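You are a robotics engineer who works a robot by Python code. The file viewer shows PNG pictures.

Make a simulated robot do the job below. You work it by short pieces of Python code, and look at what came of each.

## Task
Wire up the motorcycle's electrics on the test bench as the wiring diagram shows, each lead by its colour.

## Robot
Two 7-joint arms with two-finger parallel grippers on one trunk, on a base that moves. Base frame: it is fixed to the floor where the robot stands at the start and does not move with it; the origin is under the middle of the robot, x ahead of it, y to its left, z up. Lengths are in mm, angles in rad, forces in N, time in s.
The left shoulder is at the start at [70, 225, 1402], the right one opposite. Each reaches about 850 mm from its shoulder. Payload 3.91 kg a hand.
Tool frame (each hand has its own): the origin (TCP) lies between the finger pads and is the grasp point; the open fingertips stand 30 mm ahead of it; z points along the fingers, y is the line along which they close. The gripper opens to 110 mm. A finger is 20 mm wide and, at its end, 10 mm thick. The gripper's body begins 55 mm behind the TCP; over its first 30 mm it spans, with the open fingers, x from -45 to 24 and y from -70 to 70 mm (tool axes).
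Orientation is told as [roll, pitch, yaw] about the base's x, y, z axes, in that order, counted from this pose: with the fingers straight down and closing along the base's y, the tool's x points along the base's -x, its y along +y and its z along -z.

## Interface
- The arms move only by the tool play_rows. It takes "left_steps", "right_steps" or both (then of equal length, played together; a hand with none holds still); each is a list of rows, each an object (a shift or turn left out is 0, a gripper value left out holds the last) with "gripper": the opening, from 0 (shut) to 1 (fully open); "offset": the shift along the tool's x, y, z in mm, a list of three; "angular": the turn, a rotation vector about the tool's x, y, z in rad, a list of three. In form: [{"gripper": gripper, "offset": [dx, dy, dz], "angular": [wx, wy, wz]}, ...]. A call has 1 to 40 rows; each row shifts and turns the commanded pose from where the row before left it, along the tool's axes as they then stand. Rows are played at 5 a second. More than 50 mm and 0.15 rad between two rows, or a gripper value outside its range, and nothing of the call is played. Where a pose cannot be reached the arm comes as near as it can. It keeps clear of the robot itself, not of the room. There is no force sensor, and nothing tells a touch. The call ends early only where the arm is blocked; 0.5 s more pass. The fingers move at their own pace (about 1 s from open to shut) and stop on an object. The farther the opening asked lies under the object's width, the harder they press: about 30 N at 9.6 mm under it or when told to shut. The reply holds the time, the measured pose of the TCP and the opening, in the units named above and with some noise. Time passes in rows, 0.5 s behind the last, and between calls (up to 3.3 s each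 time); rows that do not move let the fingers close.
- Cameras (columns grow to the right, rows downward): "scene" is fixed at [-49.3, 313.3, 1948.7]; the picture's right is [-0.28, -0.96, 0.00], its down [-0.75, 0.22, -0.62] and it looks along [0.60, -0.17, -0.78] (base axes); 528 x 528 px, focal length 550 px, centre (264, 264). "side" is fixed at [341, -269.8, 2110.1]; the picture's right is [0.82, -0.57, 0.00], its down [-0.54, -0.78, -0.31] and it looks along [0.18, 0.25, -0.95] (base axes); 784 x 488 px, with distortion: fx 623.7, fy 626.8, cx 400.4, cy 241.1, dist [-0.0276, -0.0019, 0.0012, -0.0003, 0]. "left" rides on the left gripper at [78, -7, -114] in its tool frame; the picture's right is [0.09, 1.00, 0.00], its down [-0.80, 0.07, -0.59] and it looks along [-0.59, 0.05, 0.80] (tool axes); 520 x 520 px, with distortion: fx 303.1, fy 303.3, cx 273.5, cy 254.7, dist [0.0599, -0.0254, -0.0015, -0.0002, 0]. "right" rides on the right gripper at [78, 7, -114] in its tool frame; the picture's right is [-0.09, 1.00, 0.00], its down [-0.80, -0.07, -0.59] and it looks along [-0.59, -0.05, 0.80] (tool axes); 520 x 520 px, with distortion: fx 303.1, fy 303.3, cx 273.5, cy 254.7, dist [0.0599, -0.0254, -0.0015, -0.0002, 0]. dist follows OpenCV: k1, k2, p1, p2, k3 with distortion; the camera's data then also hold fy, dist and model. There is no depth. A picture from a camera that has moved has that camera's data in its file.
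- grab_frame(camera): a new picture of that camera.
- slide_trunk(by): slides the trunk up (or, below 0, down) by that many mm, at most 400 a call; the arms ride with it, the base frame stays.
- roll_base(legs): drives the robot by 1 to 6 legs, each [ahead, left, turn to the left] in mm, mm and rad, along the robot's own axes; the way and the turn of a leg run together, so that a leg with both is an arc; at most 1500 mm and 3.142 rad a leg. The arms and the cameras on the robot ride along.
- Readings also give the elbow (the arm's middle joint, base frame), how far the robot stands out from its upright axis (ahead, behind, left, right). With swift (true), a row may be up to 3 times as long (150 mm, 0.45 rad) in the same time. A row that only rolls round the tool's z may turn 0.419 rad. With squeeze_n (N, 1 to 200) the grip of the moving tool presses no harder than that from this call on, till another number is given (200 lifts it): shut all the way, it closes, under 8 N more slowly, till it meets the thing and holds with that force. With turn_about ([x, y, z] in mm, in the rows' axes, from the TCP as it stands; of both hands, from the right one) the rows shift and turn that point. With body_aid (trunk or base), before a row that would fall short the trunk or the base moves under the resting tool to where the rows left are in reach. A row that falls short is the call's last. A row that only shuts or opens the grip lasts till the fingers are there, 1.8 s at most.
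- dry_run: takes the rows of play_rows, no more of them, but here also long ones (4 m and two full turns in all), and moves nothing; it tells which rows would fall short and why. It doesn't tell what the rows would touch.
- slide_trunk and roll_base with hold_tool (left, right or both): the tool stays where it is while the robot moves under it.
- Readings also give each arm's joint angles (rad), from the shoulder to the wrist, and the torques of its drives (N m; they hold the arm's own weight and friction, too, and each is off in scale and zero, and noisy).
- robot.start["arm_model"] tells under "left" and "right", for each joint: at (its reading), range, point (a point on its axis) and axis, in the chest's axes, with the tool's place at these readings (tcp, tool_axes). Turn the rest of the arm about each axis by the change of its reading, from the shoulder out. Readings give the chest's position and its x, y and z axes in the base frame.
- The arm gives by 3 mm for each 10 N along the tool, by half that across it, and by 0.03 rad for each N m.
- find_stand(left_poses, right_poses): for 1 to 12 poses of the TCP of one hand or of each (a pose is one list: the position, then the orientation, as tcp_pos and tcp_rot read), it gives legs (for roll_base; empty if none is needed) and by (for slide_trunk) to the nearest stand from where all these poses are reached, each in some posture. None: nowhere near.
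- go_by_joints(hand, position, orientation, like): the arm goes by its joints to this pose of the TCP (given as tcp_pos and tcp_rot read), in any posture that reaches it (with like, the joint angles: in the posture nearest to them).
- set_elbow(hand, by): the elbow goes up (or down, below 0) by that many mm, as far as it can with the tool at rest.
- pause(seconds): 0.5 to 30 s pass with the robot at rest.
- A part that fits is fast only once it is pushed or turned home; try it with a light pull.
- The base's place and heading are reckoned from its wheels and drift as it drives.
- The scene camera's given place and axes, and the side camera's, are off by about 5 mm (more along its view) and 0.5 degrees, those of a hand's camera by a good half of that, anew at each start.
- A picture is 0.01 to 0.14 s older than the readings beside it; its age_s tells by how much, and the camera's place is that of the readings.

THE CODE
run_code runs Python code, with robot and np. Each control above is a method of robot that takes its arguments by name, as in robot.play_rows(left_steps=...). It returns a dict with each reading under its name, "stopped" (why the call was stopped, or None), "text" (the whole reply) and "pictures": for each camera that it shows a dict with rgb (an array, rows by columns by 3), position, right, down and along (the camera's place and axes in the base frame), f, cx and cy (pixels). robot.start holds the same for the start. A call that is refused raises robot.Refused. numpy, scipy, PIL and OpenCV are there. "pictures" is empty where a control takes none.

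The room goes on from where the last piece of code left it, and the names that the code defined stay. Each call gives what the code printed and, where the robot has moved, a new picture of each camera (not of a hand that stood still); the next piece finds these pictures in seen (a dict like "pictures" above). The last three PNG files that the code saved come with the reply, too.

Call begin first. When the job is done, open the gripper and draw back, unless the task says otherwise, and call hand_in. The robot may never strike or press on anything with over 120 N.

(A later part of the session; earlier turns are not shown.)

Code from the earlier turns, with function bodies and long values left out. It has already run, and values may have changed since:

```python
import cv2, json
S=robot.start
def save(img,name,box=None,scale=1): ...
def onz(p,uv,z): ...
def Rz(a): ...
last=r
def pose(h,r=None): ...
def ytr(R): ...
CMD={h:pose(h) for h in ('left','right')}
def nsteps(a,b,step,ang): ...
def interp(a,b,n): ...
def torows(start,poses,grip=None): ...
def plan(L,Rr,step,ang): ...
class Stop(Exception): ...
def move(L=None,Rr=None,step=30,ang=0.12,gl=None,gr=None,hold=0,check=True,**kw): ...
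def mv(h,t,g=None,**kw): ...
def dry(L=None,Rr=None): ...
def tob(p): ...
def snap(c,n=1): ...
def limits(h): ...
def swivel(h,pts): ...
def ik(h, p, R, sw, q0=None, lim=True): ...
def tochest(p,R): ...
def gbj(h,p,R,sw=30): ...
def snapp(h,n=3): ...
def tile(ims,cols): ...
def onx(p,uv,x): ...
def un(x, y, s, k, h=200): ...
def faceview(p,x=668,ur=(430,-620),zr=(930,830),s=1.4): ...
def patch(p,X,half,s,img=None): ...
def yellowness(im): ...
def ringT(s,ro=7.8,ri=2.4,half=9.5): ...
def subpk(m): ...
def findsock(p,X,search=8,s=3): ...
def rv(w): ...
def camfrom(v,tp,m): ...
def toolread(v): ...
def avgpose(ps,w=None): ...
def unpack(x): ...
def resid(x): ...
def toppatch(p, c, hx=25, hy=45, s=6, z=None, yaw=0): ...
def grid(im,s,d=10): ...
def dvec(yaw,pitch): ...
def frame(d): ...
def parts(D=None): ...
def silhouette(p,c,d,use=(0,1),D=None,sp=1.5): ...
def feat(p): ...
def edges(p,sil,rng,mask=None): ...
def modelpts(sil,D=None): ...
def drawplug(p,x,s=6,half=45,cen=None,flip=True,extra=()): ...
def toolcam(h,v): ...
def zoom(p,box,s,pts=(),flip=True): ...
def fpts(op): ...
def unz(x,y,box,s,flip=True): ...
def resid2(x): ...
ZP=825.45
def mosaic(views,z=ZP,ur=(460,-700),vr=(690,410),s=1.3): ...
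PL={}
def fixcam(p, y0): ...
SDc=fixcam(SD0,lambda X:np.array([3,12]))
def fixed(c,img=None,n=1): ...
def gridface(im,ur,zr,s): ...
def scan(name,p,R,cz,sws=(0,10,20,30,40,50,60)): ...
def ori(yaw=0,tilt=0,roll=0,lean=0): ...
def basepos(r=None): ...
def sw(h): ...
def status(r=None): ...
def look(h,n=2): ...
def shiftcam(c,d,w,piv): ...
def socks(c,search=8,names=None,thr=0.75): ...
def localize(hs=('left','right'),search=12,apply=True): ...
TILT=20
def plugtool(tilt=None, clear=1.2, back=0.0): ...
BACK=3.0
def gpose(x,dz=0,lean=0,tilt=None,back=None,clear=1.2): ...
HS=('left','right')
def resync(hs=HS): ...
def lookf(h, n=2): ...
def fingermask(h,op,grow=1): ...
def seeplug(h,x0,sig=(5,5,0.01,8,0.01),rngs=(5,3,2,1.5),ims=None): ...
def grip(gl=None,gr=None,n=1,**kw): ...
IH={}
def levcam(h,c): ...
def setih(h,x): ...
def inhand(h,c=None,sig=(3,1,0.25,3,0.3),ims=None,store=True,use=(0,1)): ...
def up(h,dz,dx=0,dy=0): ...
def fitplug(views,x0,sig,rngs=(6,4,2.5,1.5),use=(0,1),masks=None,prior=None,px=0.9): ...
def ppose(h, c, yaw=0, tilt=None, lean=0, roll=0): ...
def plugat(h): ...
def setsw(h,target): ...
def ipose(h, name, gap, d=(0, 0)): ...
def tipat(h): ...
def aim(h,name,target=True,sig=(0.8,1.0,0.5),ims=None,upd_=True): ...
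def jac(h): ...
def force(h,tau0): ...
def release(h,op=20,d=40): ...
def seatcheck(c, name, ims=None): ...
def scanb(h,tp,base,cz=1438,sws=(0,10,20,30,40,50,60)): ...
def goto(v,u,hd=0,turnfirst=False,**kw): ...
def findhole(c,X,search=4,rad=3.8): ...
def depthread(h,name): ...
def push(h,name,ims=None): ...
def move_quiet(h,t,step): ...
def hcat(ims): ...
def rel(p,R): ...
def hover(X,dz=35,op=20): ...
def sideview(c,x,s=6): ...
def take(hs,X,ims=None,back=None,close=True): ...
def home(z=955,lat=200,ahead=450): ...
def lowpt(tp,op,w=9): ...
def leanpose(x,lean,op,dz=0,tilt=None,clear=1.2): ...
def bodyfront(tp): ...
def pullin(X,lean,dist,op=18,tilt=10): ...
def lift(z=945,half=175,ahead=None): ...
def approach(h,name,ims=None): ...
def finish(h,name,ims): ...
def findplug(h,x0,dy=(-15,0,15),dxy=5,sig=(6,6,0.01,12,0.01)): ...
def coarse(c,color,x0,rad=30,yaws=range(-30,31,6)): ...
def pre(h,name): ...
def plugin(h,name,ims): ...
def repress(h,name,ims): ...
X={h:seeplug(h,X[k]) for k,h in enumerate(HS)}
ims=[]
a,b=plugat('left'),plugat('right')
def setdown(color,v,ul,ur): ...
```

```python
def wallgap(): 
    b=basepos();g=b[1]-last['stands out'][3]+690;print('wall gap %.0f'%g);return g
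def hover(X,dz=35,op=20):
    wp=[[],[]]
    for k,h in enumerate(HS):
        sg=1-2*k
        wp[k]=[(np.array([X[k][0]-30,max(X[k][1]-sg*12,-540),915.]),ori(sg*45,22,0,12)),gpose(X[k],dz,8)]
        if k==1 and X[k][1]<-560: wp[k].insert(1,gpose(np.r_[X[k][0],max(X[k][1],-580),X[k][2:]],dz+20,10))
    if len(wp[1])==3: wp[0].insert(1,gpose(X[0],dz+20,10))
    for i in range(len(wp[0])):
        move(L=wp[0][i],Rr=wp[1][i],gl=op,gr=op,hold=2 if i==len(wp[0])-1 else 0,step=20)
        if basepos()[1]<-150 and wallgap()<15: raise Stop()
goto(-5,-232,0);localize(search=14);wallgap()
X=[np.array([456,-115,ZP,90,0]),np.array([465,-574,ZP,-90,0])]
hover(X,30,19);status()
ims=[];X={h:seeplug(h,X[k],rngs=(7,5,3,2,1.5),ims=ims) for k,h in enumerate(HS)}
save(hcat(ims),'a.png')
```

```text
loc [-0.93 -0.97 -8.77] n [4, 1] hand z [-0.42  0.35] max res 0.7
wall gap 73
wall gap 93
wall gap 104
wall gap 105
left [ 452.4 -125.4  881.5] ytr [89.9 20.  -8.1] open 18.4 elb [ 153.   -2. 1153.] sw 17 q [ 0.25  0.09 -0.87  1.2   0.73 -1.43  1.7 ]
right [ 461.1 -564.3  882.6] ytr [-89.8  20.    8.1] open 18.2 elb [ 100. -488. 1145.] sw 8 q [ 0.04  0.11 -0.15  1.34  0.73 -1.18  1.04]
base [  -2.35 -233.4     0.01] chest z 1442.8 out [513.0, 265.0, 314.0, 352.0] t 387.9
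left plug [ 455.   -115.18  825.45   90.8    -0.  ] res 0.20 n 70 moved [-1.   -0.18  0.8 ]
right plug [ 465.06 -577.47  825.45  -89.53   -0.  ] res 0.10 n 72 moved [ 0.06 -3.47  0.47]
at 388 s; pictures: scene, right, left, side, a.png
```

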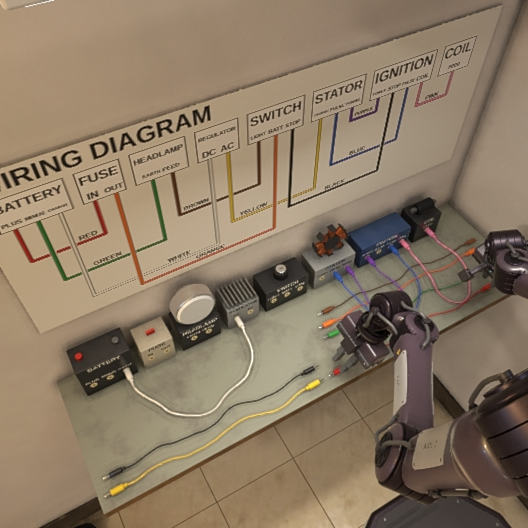

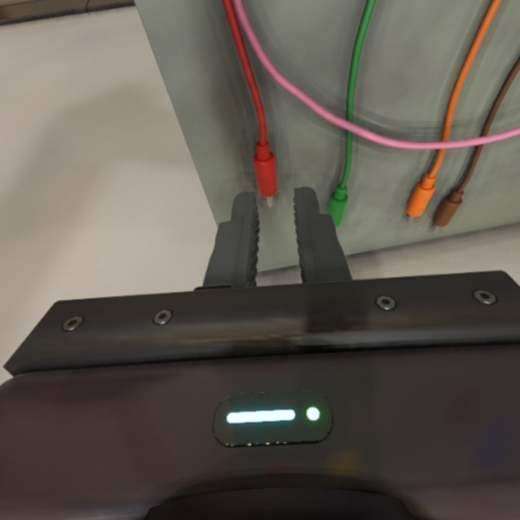

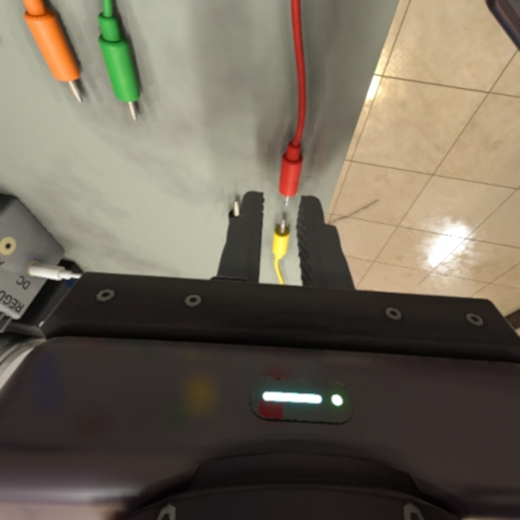

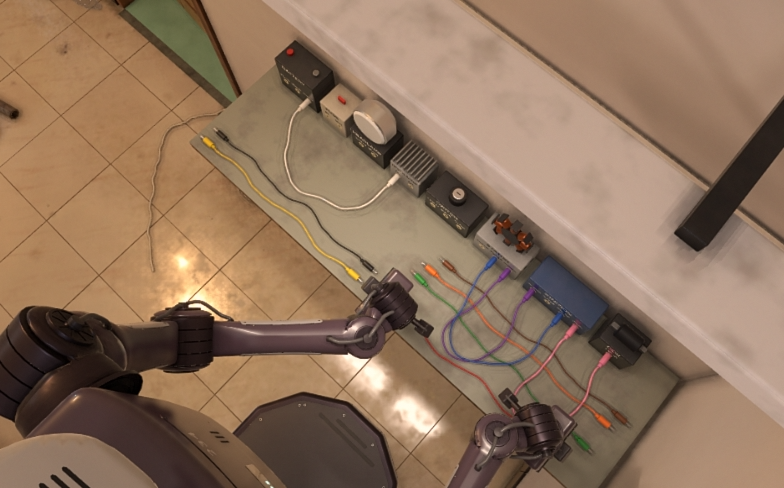

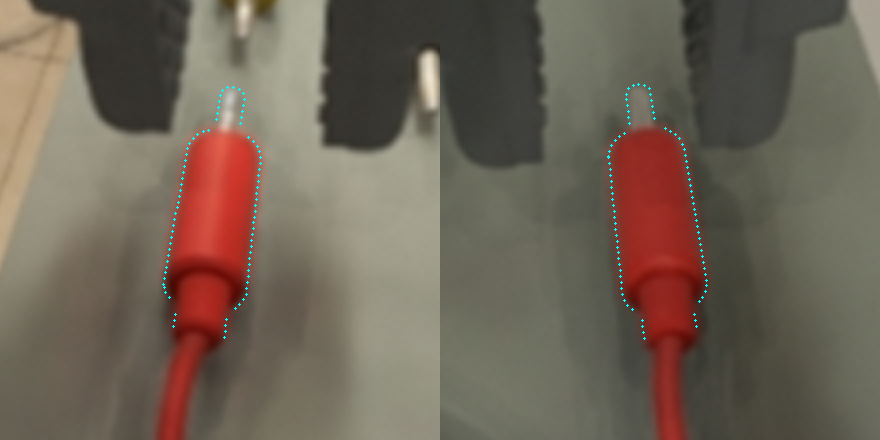

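```python
import inspect
def gpose(x,dz=0,lean=0,tilt=None,back=None,clear=0.9):
    R=ori(x[3],TILT if tilt is None else tilt,0,lean);c,_=plugtool(tilt,clear,BACK if back is None else back)
    return (np.array(x[:3])+[0,0,dz]-R@c,R)
ims=[];take(HS,X,ims)
def raise_(dz=60,dv=-15):
    a,b=plugat('left'),plugat('right');yl,yr=ytr(CMD['left'][1])[0],ytr(CMD['right'][1])[0]
    move(L=[ppose('left',a+[-2,-1,10],yl),ppose('left',a+[dv,-3,dz],min(yl,86),lean=12)],
         Rr=[ppose('right',b+[-2,1,10],yr),ppose('right',b+[dv,5,dz],max(yr,-86),lean=12)],step=8,hold=1)
raise_(55,-25)
b=basepos();goto(b[0]-45,b[1],0);status()
save(hcat(ims),'a.png');save(mosaic([fixed('side')],vr=(690,340)),'b.png')
```

```text
left plug [ 455.35 -116.48  825.45   90.99   -0.  ] res 0.28 n 69 moved [ 0.35 -1.29  0.19]
right plug [ 465.26 -577.75  825.45  -89.43   -0.  ] res 0.24 n 73 moved [ 0.19 -0.27  0.1 ]
left plug [ 456.09 -114.94  825.45   90.94   -0.  ] res 0.24 n 67 moved [ 0.74  1.54 -0.06]
  corner above bench 1.3 IH [ 11.87  -1.   -26.96  -0.04  -0.03]
right plug [ 465.67 -577.48  825.45  -89.23   -0.  ] res 0.31 n 74 moved [0.41 0.27 0.2 ]
  corner above bench 0.6 IH [  9.85   0.72 -26.26   0.16  -0.02]
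open 10.6 10.2
left inhand [ 11.99   0.26 -27.     0.23  -0.06] res 0.26 n 67 chg [ 0.12  0.26 -0.04  0.23 -0.03]
right inhand [ 10.47  -0.18 -26.34  -0.51  -0.05] res 0.36 n 74 chg [ 0.62 -0.18 -0.08 -0.51 -0.03]
left [ 377.1 -130.7  907.1] ytr [ 85.4  21.2 -12.1] open 10.5 elb [ 103.   40. 1157.] sw 26 q [ 0.24  0.23 -1.07  1.41  0.86 -1.49  1.71]
right [ 382.  -564.3  906.3] ytr [-86.4  20.8  12.2] open 10.0 elb [   2. -499. 1146.] sw 11 q [-0.13  0.14 -0.16  1.57  0.72 -1.16  1.02]
base [ -47.52 -236.24   -0.  ] chest z 1441.8 out [477.0, 265.0, 352.0, 351.0] t 396.1
at 396 s; pictures: scene, right, left, side, a.png, b.png
```

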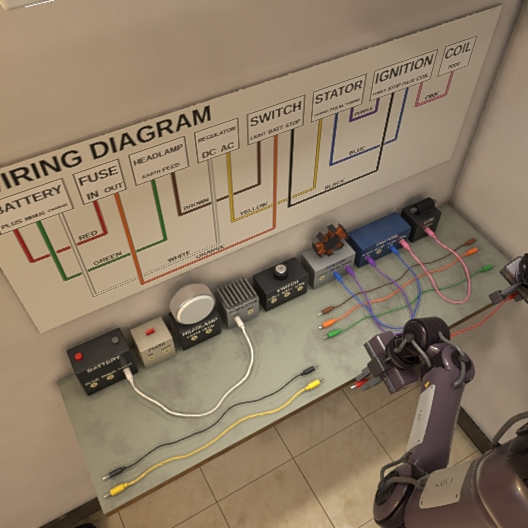

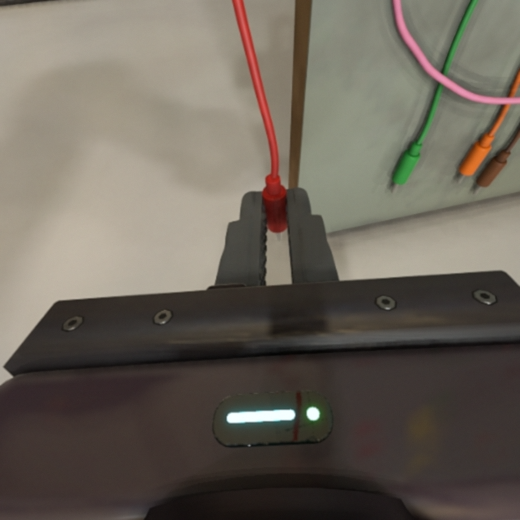

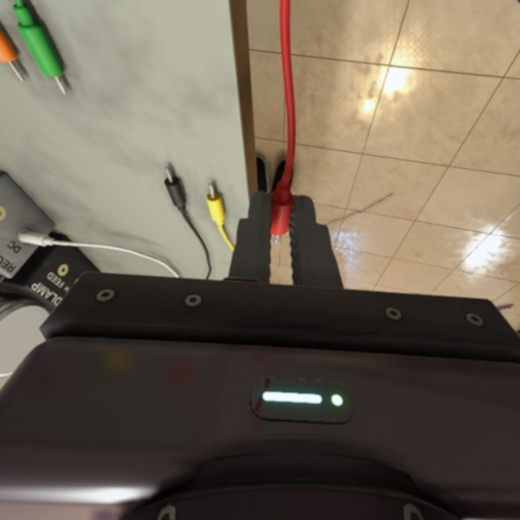

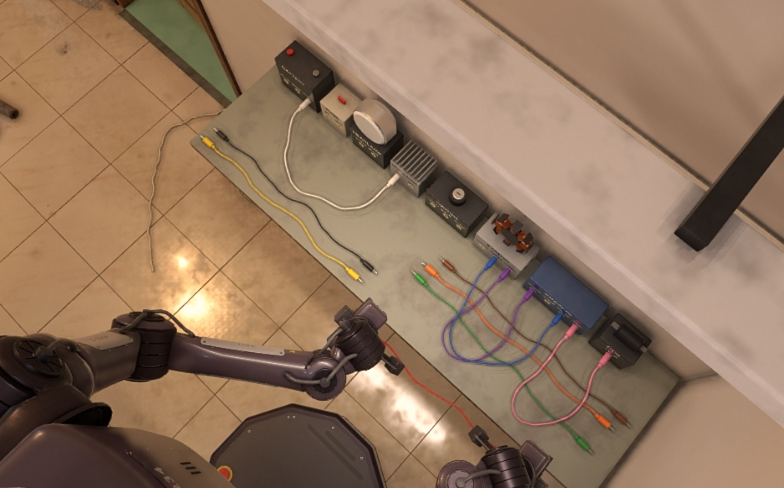

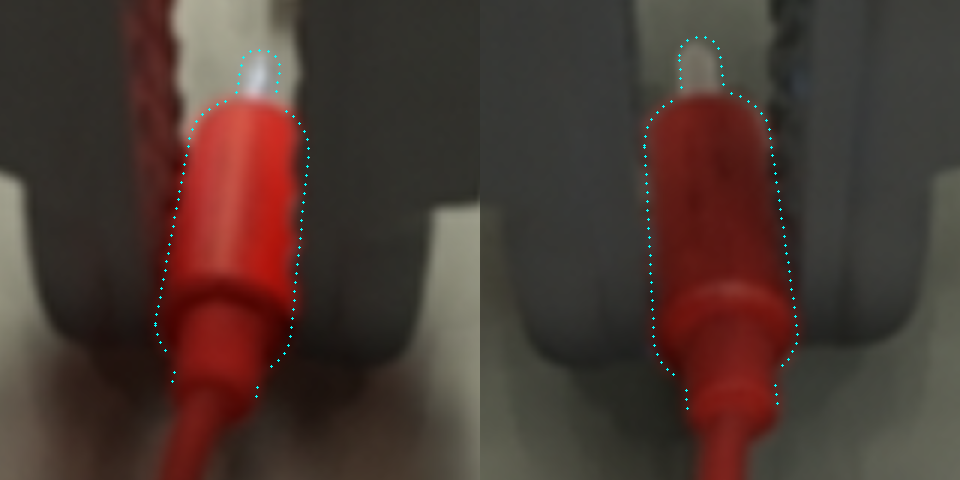

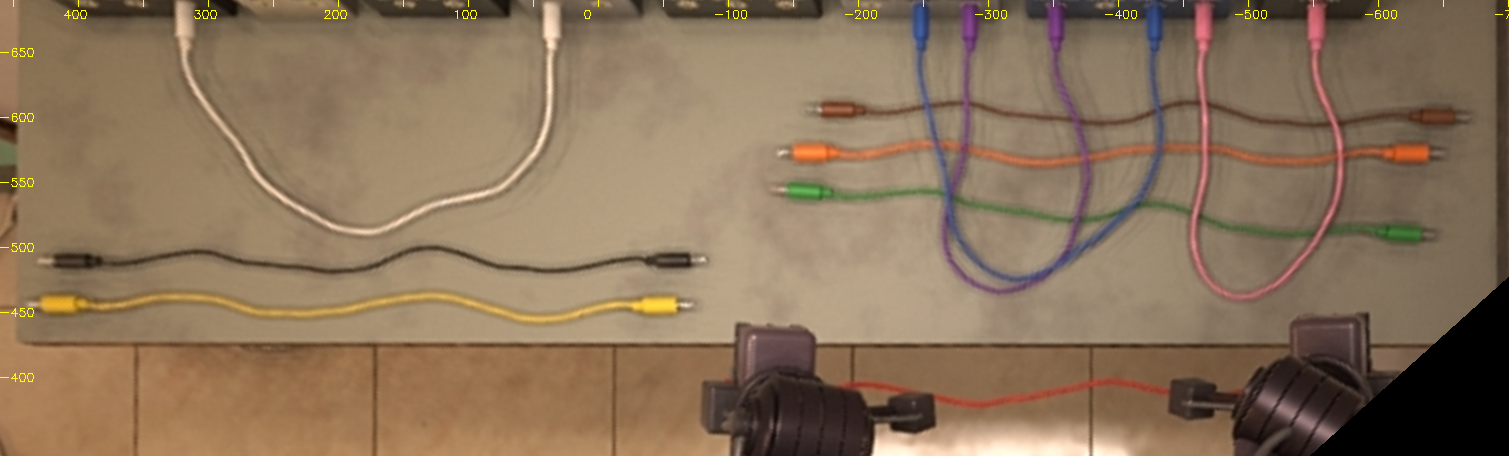

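```python
L0=dict(S['pictures']['left']);Rb=Rz(-0.232)
L0['position']=Rb@L0['position']
for k in ('right','down','along'): L0[k]=Rb@L0[k]
print('shoes',[onz(L0,np.array(uv,float),30).round() for uv in ((325,65),(393,65),(328,115),(393,112))])
print('cord',[onz(SDc,np.array(uv,float),0).round() for uv in ((220,113),(175,124),(155,170),(150,215),(153,270))])
print('door',[onz(SDc,np.array(uv,float),0).round() for uv in ((235,92),(225,100),(160,40),(10,108))])
def carry(half=175,z=945,ahead=450):
    b=basepos();v=b[0]+ahead;u=b[1]
    move(L=[ppose('left',[v,u+198,935],45,lean=12),ppose('left',[v,u+half,z],15,tilt=25)],
         Rr=[ppose('right',[v,u-198,935],-45,lean=12),ppose('right',[v,u-half,z],-15,tilt=25)],step=20,ang=0.1,hold=1)
carry();status()
for h in HS: inhand(h,sig=(1,0.5,0.2,0.4,0.2))
```

```text
shoes [array([524., 584.,  30.]), array([561., 824.,  30.]), array([690., 589.,  30.]), array([718., 840.,  30.])]
cord [array([679., 956.,   0.]), array([ 533., 1050.,    0.]), array([357., 963.,   0.]), array([228., 842.,   0.]), array([100., 678.,   0.])]
door [array([780., 979.,   0.]), array([730., 983.,   0.]), array([ 740., 1377.,    0.]), array([ 148., 1585.,    0.])]
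left [391.7 -68.  970.1] ytr [15.  25.  -0.2] open 10.5 elb [  15.  115. 1166.] sw 28 q [-0.09  0.46 -0.56  1.88  0.04 -1.28  0.9 ]
right [ 393.3 -408.5  970.6] ytr [-15.2  25.1   0.1] open 10.3 elb [  -7. -547. 1155.] sw 18 q [-0.15  0.32 -0.49  1.87  0.38 -1.25  0.45]
base [ -47.33 -236.29   -0.  ] chest z 1442.7 out [467.0, 265.0, 425.0, 381.0] t 400.2
left inhand [ 11.57   0.18 -27.08   0.18  -0.08] res 0.43 n 67 chg [-0.43 -0.08 -0.08 -0.06 -0.03]
right inhand [ 10.24   0.01 -26.4   -0.5   -0.06] res 0.50 n 74 chg [-0.22  0.18 -0.06  0.01 -0.01]
at 400 s; pictures: scene, right, left, side
```

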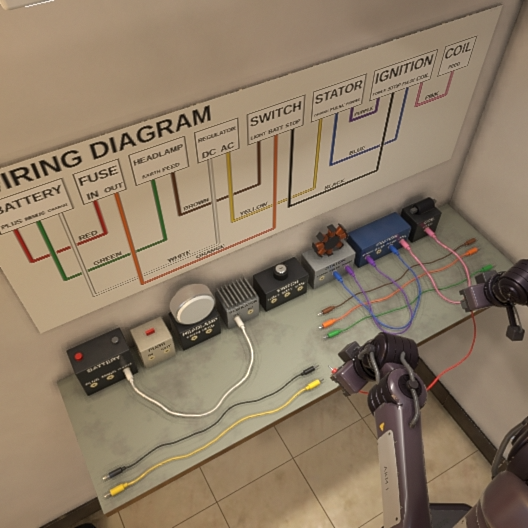

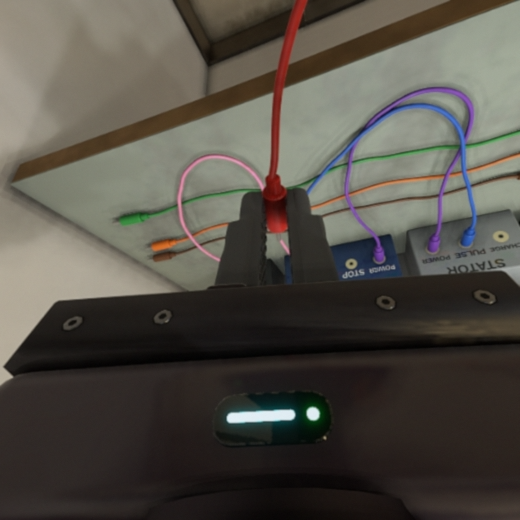

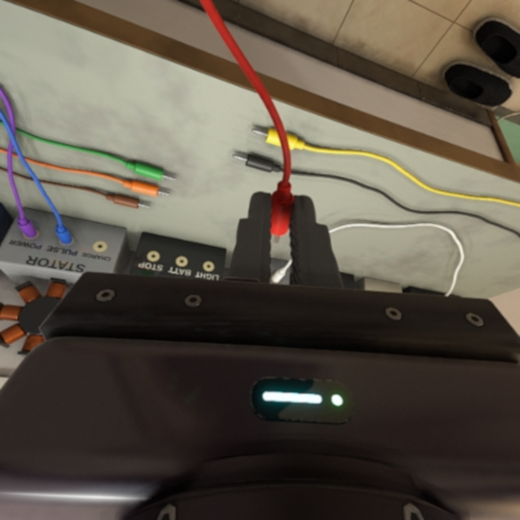

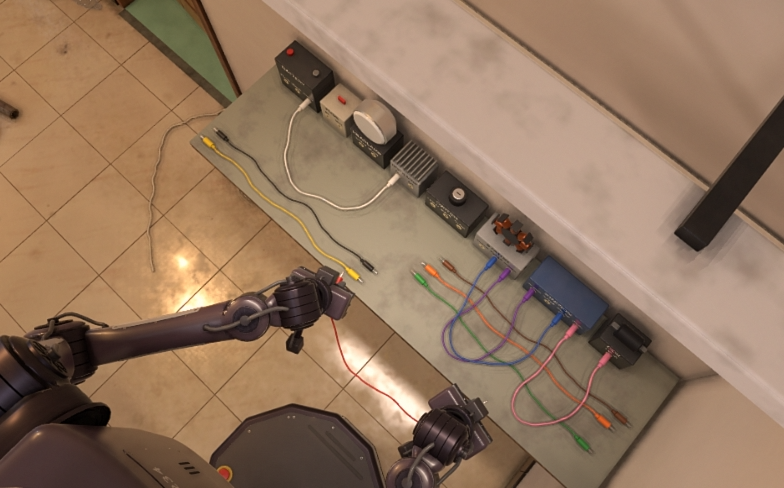

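```python
goto(122,258,0);localize(search=16);status()
move(L=pre('left','BAT_PLUS'),Rr=[ppose('right',[585,70,950],-10,tilt=24),ppose('right',[590,65,945],-5,tilt=23)],step=15,hold=2);status()
ims=[];plugin('left','BAT_PLUS',ims);save(hcat(ims),'a.png')
```

```text
loc [ 1.38 -7.2  -5.68] n [2, 8] hand z [-0.1  -0.31] max res 1.2
left [563.1 421.7 969.4] ytr [14.8 25.  -0.2] open 10.5 elb [ 186.  606. 1171.] sw 28 q [-0.09  0.46 -0.55  1.89  0.04 -1.28  0.9 ]
right [565.1  81.1 970.5] ytr [-15.2  25.    0.1] open 10.3 elb [ 164.  -55. 1157.] sw 18 q [-0.15  0.32 -0.49  1.87  0.38 -1.25  0.45]
base [123.48 253.71  -0.01] chest z 1442.3 out [467.0, 265.0, 426.0, 381.0] t 403.9
left [621.1 373.7 882.8] ytr [-0.  20.2 -0.3] open 10.5 elb [ 245.  540. 1148.] sw 22 q [ 0.11  0.23 -0.53  1.4  -0.15 -1.06  0.71]
right [578.1  65.5 970.8] ytr [-5.  22.8  0.1] open 10.3 elb [ 151.  -16. 1147.] sw 9 q [-0.2   0.17 -0.24  1.86  0.09 -1.24  0.28]
base [123.57 253.68  -0.01] chest z 1442.3 out [518.0, 265.0, 359.0, 331.0] t 406.6
left inhand [ 11.8    0.29 -27.1    0.11  -0.08] res 0.42 n 66 chg [ 0.24  0.11 -0.02  0.11  0.  ]
left BAT_PLUS corr [-0.15 -1.6   0.63] read [-0.04 -1.25  0.49] n 3 hole 0.97 maxres 1.4 tip-sock [-19.88  -1.61   0.66]
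left BAT_PLUS corr [-0.57  0.27 -0.49] read [-1.05  0.6  -0.81] n 2 hole 0.8 maxres 1.0 tip-sock [-10.63   0.45  -0.57]
left BAT_PLUS corr [ 0.19 -0.4   0.58] read [1.41 0.58 0.02] n 3 hole 0.95 maxres 1.4 tip-sock [-6.72 -0.58  0.71]
left BAT_PLUS corr [0.69 0.39 0.19] read [0.94 1.67 0.16] n 2 hole None maxres 1.7 tip-sock [-2.36  0.39  0.12]
 gap -0.5 depth -0.3 side [-0.6  0.3] F [ 3.7 -1.5 -3.6] slip -0.1
 gap -6.0 depth 4.3 side [-0.4  0. ] F [ 7.9 -3.4 -5.1] slip -0.2
 gap -13.0 depth 8.0 side [0.7 0.3] F [12.5 -3.4 -8. ] slip -0.4
 gap -19.0 depth 13.3 side [ 0.9 -0.4] F [ 17.5  -4.3 -11.5] slip -0.8
 gap -21.0 depth 13.2 side [ 0.5 -0.6] F [ 20.5  -5.  -10.9] slip -0.8
 gap -14.4 depth 13.3 side [ 0.6 -1.3] F [ 3.  -2.  -2.9] slip -0.7
open 19.1 10.3
BAT_PLUS body gap 0.81 dy 0.22 [-0.18 -0.02] res 0.43 61 2
at 418 s; pictures: scene, right, left, side, a.png
```

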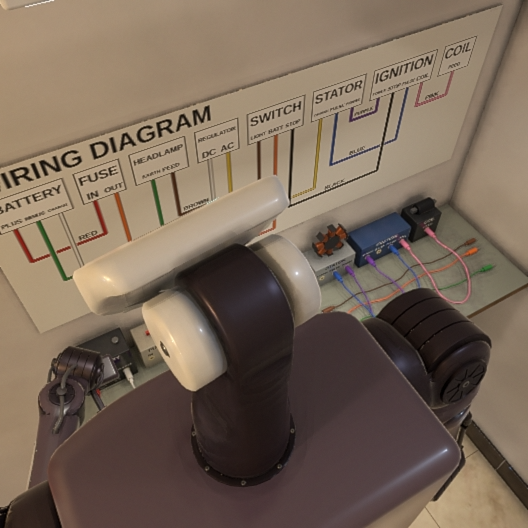

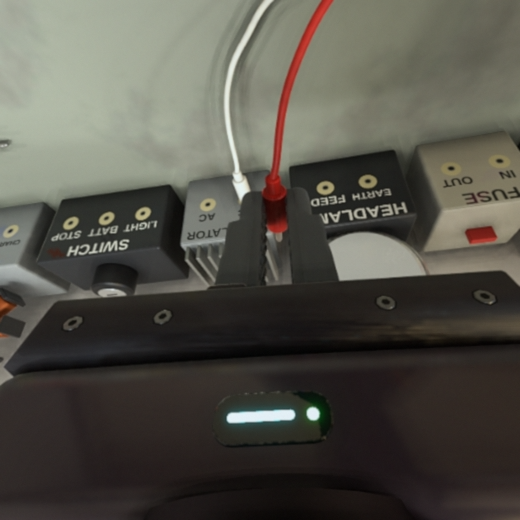

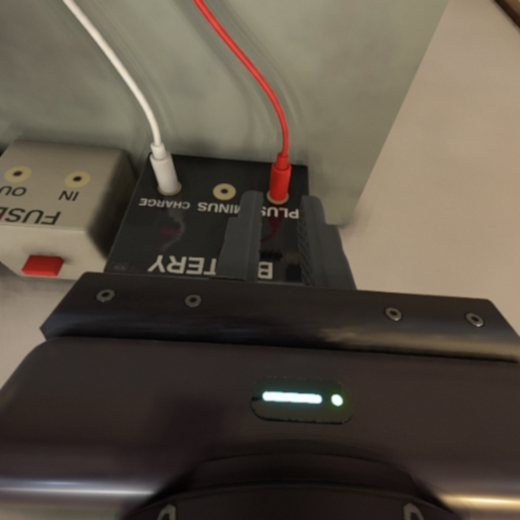

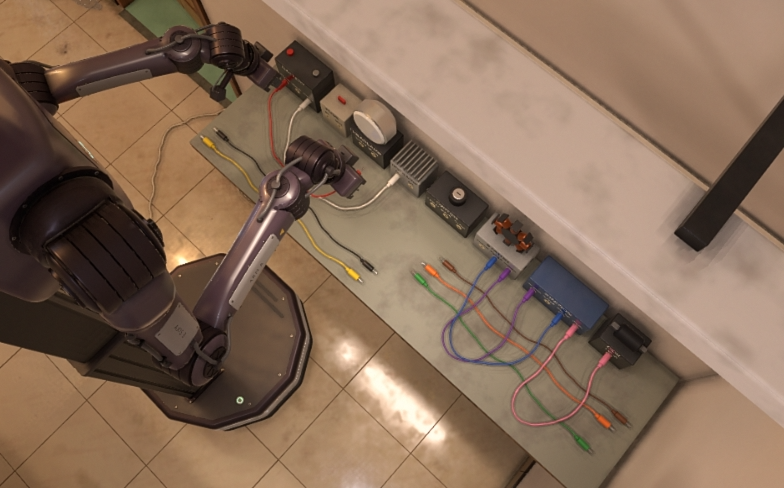

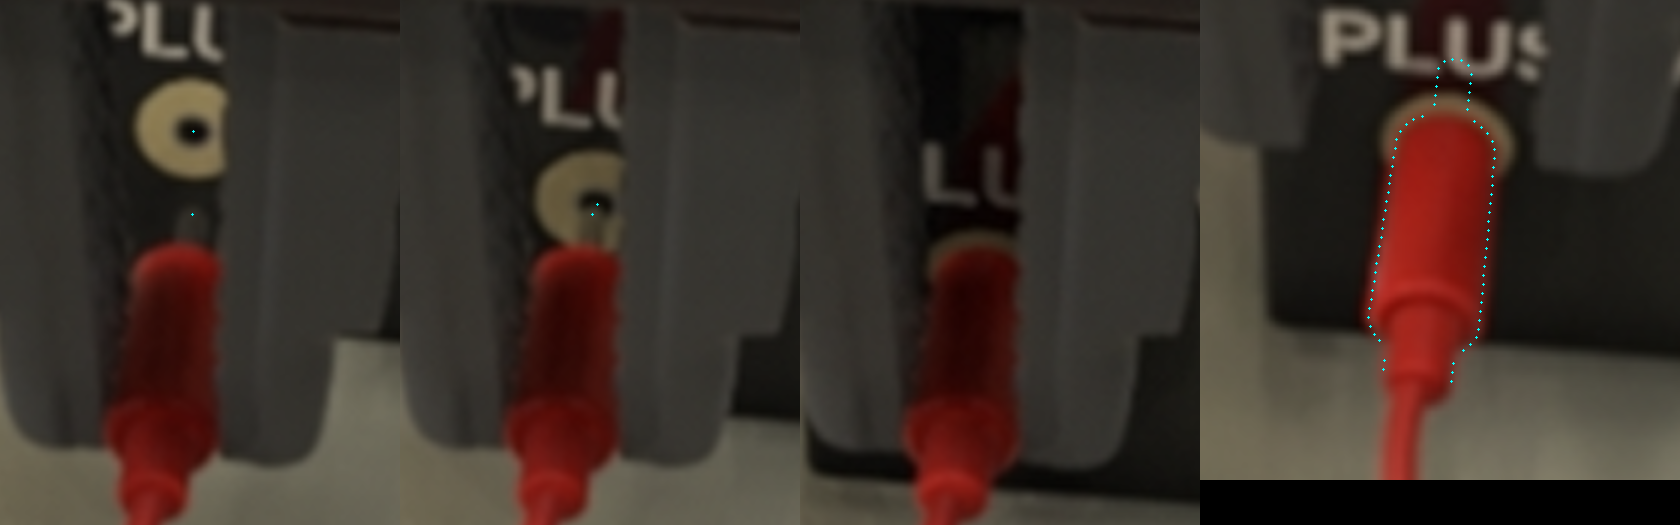

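```python
move(L=[([590,400,960],ori(0,22)),([550,490,965],ori(5,26))],step=25)
h='right';name='FUSE_IN'
mv(h,[ppose(h,[600,240,955],0,tilt=24),ppose(h,[620,242,890],0,tilt=21),ipose(h,name,20)],step=18,hold=2);status()
ims=[];plugin(h,name,ims);save(hcat(ims),'a.png')
move(Rr=[([590,225,960],ori(0,23)),rel([450,-150,955],ori(-15,25))],step=25)
home();setsw('right',14)
goto(60,-240,0);localize(search=16);wallgap();status()
save(mosaic([fixed('side')]),'b.png')
```

```text
left [552.  491.8 965.1] ytr [ 4.9 25.9 -0.2] open 19.1 elb [ 127.  597. 1174.] sw 27 q [-0.32  0.41 -0.15  1.94 -0.32 -1.09  0.76]
right [622.  241.8 883.6] ytr [ 0.3 20.1  0.3] open 10.3 elb [ 266.   46. 1152.] sw 7 q [ 0.19 -0.02 -0.68  1.21  0.23 -1.07  0.46]
base [123.57 253.68  -0.01] chest z 1442.1 out [521.0, 265.0, 411.0, 289.0] t 424.4
right inhand [ 10.1    0.01 -26.46  -0.03  -0.08] res 0.45 n 74 chg [-0.15  0.01 -0.06 -0.03 -0.02]
right FUSE_IN corr [-0.21  0.41  0.97] read [-0.1  -0.89  1.3 ] n 4 hole 0.99 maxres 1.4 tip-sock [-20.33   0.66   0.95]
right FUSE_IN corr [-0.43  0.26 -0.07] read [ 0.09  0.11 -0.36] n 4 hole 0.99 maxres 1.6 tip-sock [-10.53   0.35  -0.22]
right FUSE_IN corr [ 0.22 -0.55  0.12] read [ 0.79 -1.43 -0.31] n 4 hole 0.98 maxres 1.6 tip-sock [-6.75 -0.84  0.17]
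right FUSE_IN corr [-0.26  0.74 -0.48] read [ 0.47  1.06 -1.26] n 3 hole None maxres 1.6 tip-sock [-3.27  0.77 -0.5 ]
 gap -0.5 depth 0.7 side [-0.4  0.9] F [0.5 0.1 0.2] slip 0.1
 gap -6.0 depth 6.3 side [-0.1  0.5] F [ 2.7 -1.8  0.2] slip 0.1
 gap -13.0 depth 9.6 side [-1.2  0.8] F [11.3  0.7 -2.8] slip 0.0
 gap -19.0 depth 13.7 side [-0.7  1.3] F [13.   0.6 -4.1] slip -0.1
 gap -21.0 depth 13.3 side [0.6 1. ] F [17.9  1.6 -6.4] slip -0.1
 gap -13.7 depth 13.1 side [0.5 1.1] F [ 4.3  0.2 -0.8] slip -0.0
open 19.1 19.6
FUSE_IN body gap 0.73 dy 0.10 [-0.13 -0.04] res 0.08 65 3
setsw right dz -2.0 [-0.21  0.24 -0.33  1.82  0.28 -1.18  0.38] 0.0 0.64
 now 16 [476.0, 265.0, 415.0, 368.0]
loc [-1.99 -1.   -7.26] n [6, 1] hand z [0.05 0.02] max res 0.7
wall gap 77
left [512.9 -47.1 954.4] ytr [14.8 25.   0.5] open 19.1 elb [ 116.   98. 1167.] sw 27 q [-0.13  0.42 -0.43  1.82 -0.01 -1.21  0.83]
right [ 511.9 -447.2  956.2] ytr [-15.   25.    0.2] open 19.6 elb [  93. -543. 1154.] sw 16 q [-0.2   0.28 -0.34  1.83  0.23 -1.19  0.46]
base [  60.3  -244.16    0.  ] chest z 1443.3 out [476.0, 265.0, 415.0, 369.0] t 443.8
at 444 s; pictures: scene, right, left, side, a.png, b.png
```

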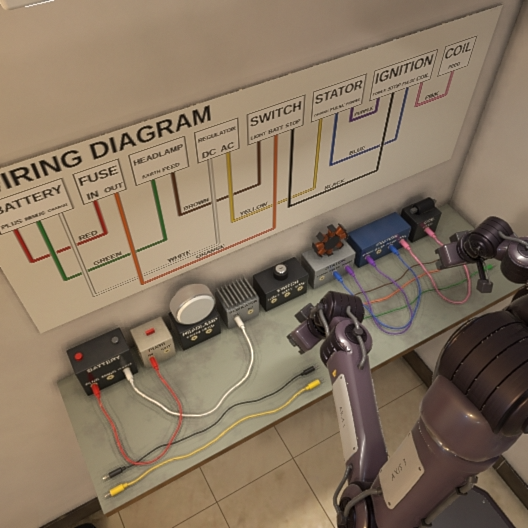

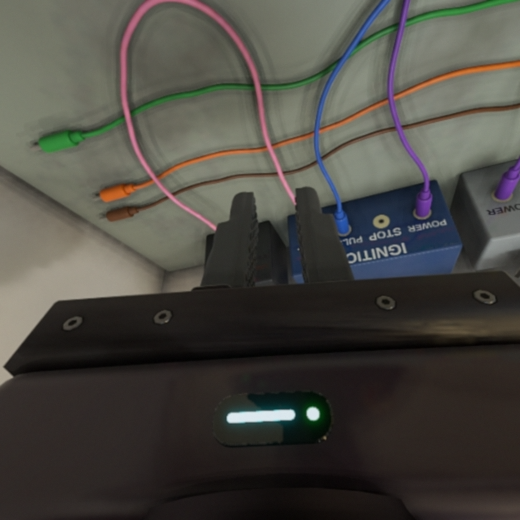

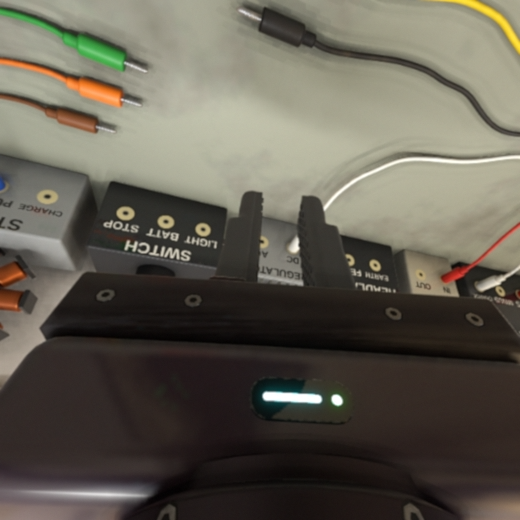

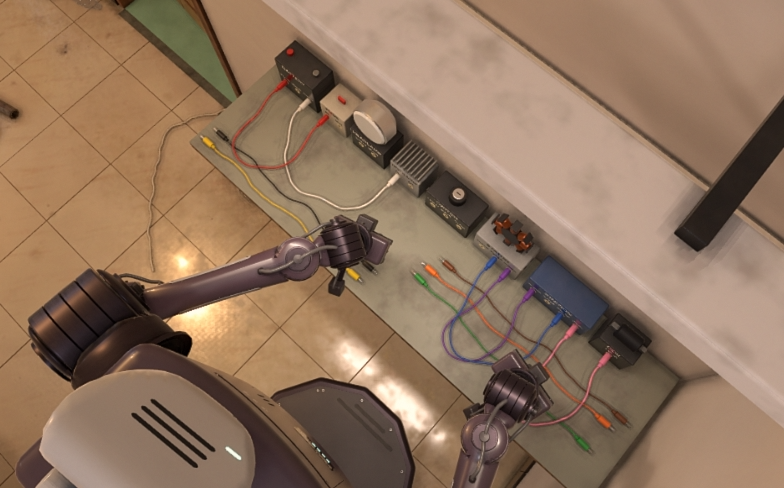

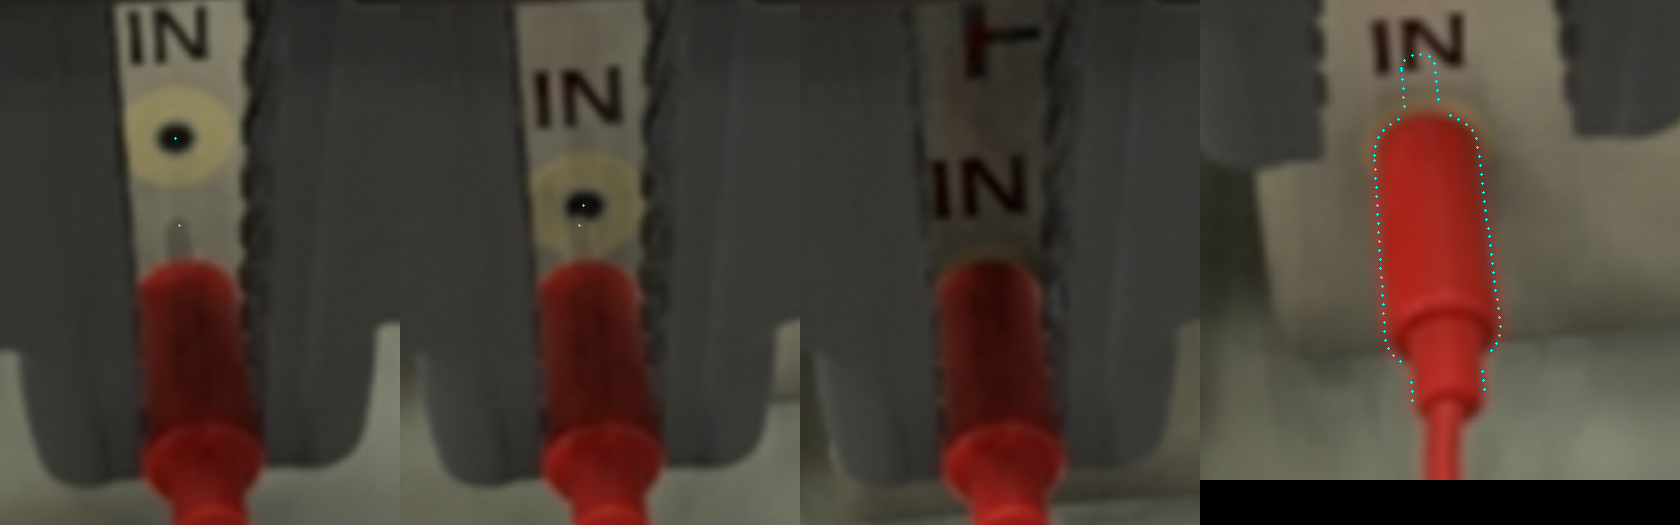

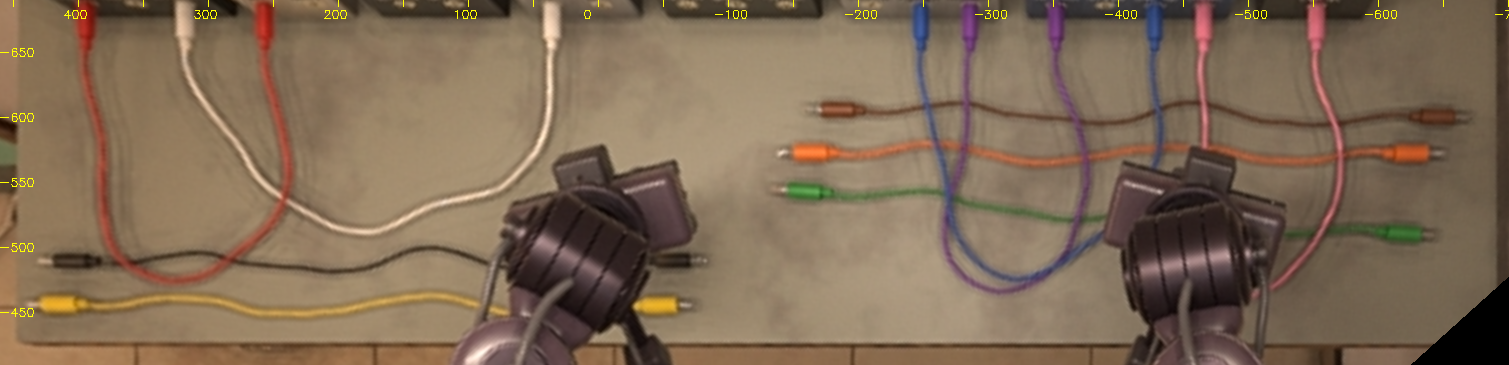

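```python
X=[PL['green',0],np.array([510,-618,ZP,-90,0])]
hover(X,30,19);status()
ims=[];X={h:seeplug(h,X[k],rngs=(7,5,3,2,1.5),ims=ims) for k,h in enumerate(HS)}
take(HS,X,ims)
raise_(45,-20)
save(hcat(ims),'a.png');save(mosaic([fixed('side')],vr=(690,340)),'b.png');status()
```

```text
wall gap 97
wall gap 98
wall gap 60
left [ 540.  -169.4  880.1] ytr [85.7 20.4 -7.9] open 19.1 elb [ 238.  -52. 1160.] sw 9 q [ 0.31 -0.07 -0.83  1.01  0.85 -1.34  1.5 ]
right [ 506.1 -606.6  879.4] ytr [-89.9  19.9   8. ] open 19.6 elb [ 147. -485. 1144.] sw 5 q [-0.02  0.07  0.    1.39  0.71 -1.13  0.92]
base [  60.3  -244.16    0.  ] chest z 1442.6 out [525.0, 265.0, 287.0, 386.0] t 450.0
left plug [ 542.5  -158.63  825.45   85.67   -0.  ] res 0.22 n 72 moved [-1.16  0.31 -0.26]
right plug [ 510.46 -618.65  825.45  -94.3    -0.  ] res 0.26 n 74 moved [ 0.46 -0.65 -4.3 ]
left plug [ 542.75 -159.42  825.45   85.95   -0.  ] res 0.32 n 69 moved [ 0.26 -0.79  0.28]
right plug [ 511.58 -618.41  825.45  -94.8    -0.  ] res 0.34 n 75 moved [ 1.12  0.25 -0.5 ]
left plug [ 541.97 -158.83  825.45   85.75   -0.  ] res 0.29 n 68 moved [-0.78  0.59 -0.19]
  corner above bench 1.1 IH [ 10.75   0.9  -26.71  -0.15   0.  ]
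right plug [ 510.24 -618.92  825.45  -93.04   -0.  ] res 0.40 n 71 moved [-1.34 -0.51  1.76]
  corner above bench 0.9 IH [ 11.11  -1.13 -26.57   1.77  -0.  ]
open 10.1 10.6
left inhand [ 10.8    0.09 -26.79   0.27  -0.05] res 0.58 n 65 chg [ 0.06  0.09 -0.09  0.27 -0.06]
right inhand [ 10.99  -0.29 -26.66  -0.48  -0.04] res 0.38 n 72 chg [-0.12 -0.29 -0.09 -0.48 -0.03]
left [ 516.4 -172.9  897.2] ytr [ 85.7  20.7 -11.7] open 10.2 elb [ 229.   -9. 1161.] sw 21 q [ 0.29  0.09 -1.02  1.24  0.74 -1.45  1.78]
right [ 484.9 -602.4  895.9] ytr [-86.   21.   11.6] open 10.6 elb [ 106. -483. 1143.] sw 5 q [-0.15  0.05  0.01  1.56  0.69 -1.08  0.87]
base [  60.3  -244.16    0.  ] chest z 1443.8 out [497.0, 265.0, 313.0, 382.0] t 456.6
at 457 s; pictures: scene, right, left, side, a.png, b.png
```

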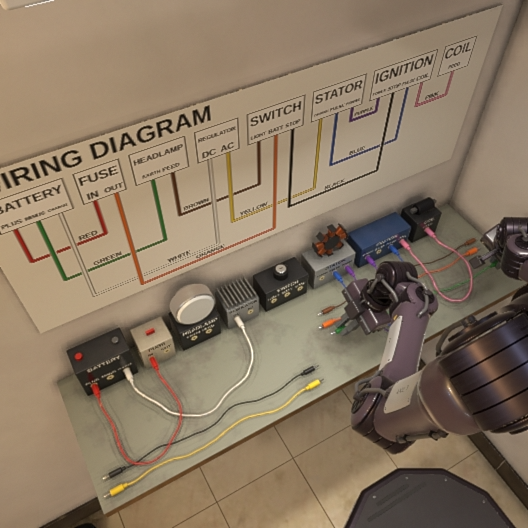

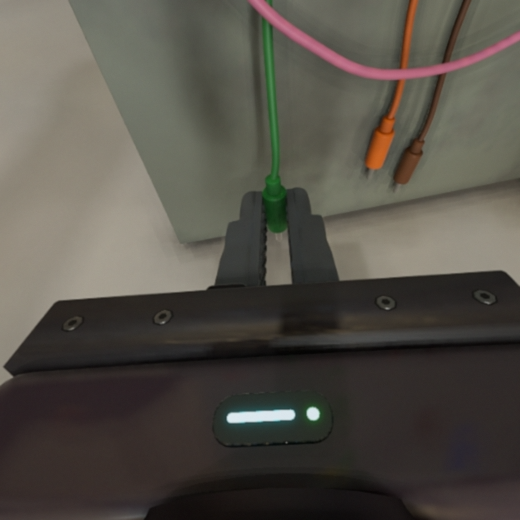

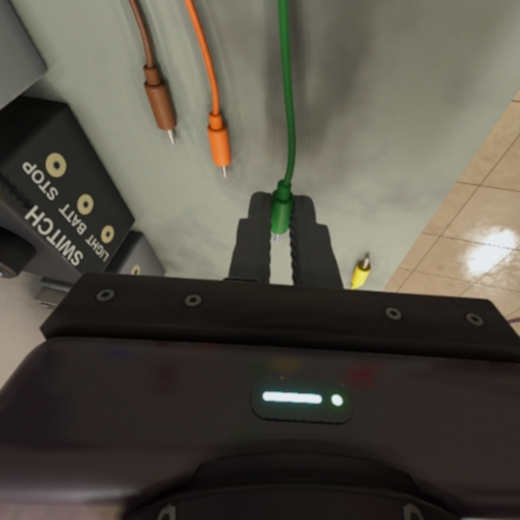

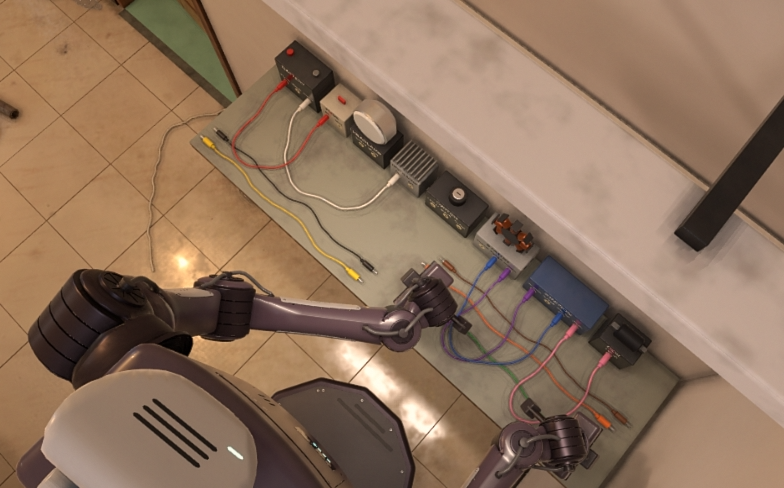

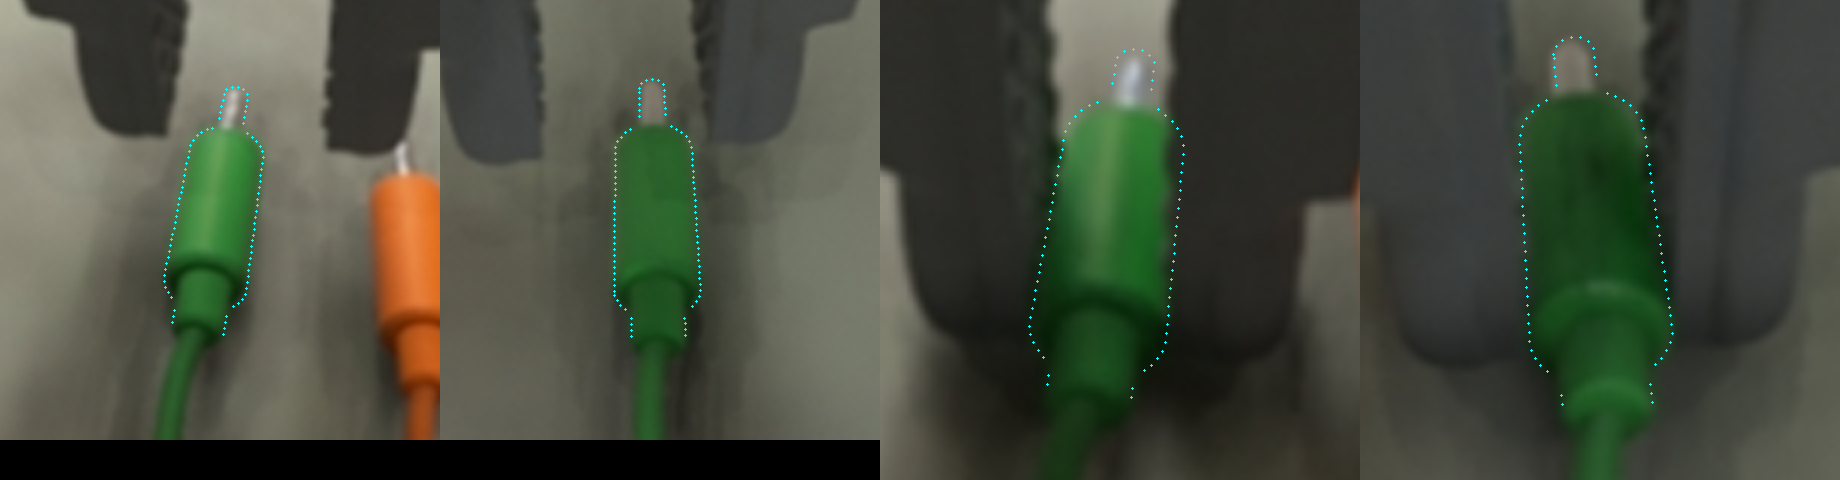

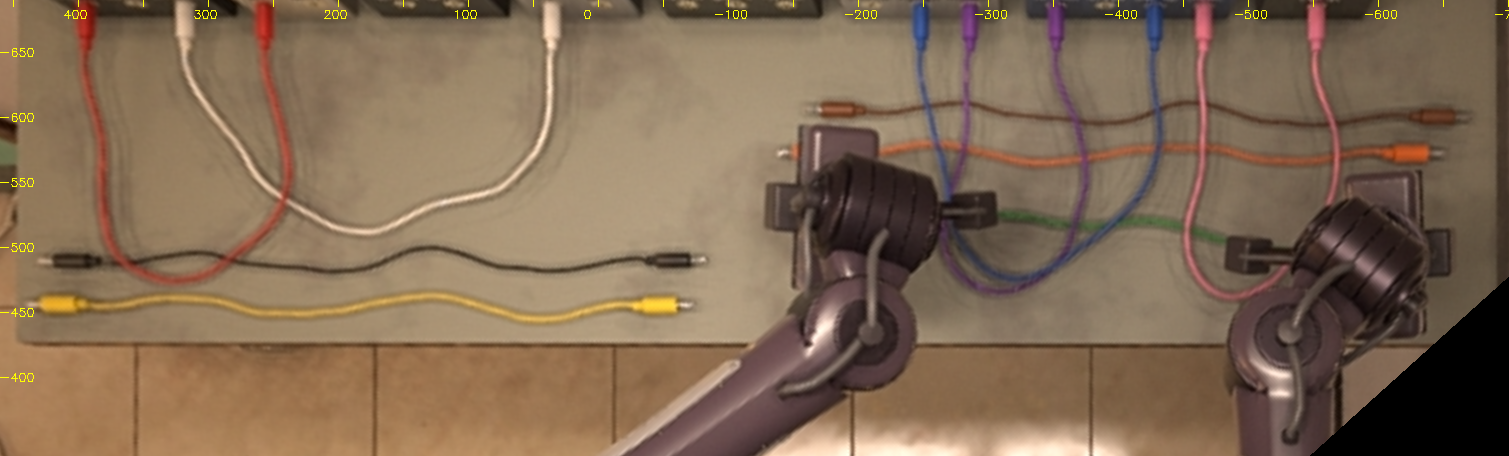

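```python
b=basepos();goto(b[0]-60,b[1]+3,0);goto(b[0]-122,b[1]+6,0);status()
for h in HS: inhand(h,sig=(1,0.5,0.2,0.4,0.2),store=False)
save(mosaic([fixed('side')],vr=(690,340)),'b.png')
```

```text
left [ 388.  -161.4  897.8] ytr [ 85.7  20.9 -12.1] open 10.2 elb [ 104.    3. 1161.] sw 22 q [ 0.29  0.09 -1.03  1.23  0.74 -1.45  1.78]
right [ 358.1 -590.7  896.5] ytr [-86.   20.9  11.9] open 10.6 elb [ -18. -471. 1142.] sw 5 q [-0.15  0.04  0.02  1.56  0.68 -1.07  0.88]
base [ -61.82 -232.37    0.  ] chest z 1443.8 out [494.0, 265.0, 314.0, 382.0] t 459.9
left inhand [ 10.23  -0.04 -26.88   0.13  -0.08] res 0.58 n 66 chg [-0.58 -0.13 -0.09 -0.13 -0.03]
right inhand [ 10.51  -0.04 -26.71  -0.38  -0.06] res 0.42 n 74 chg [-0.48  0.25 -0.05  0.1  -0.02]
at 460 s; pictures: scene, right, left, side, b.png
```

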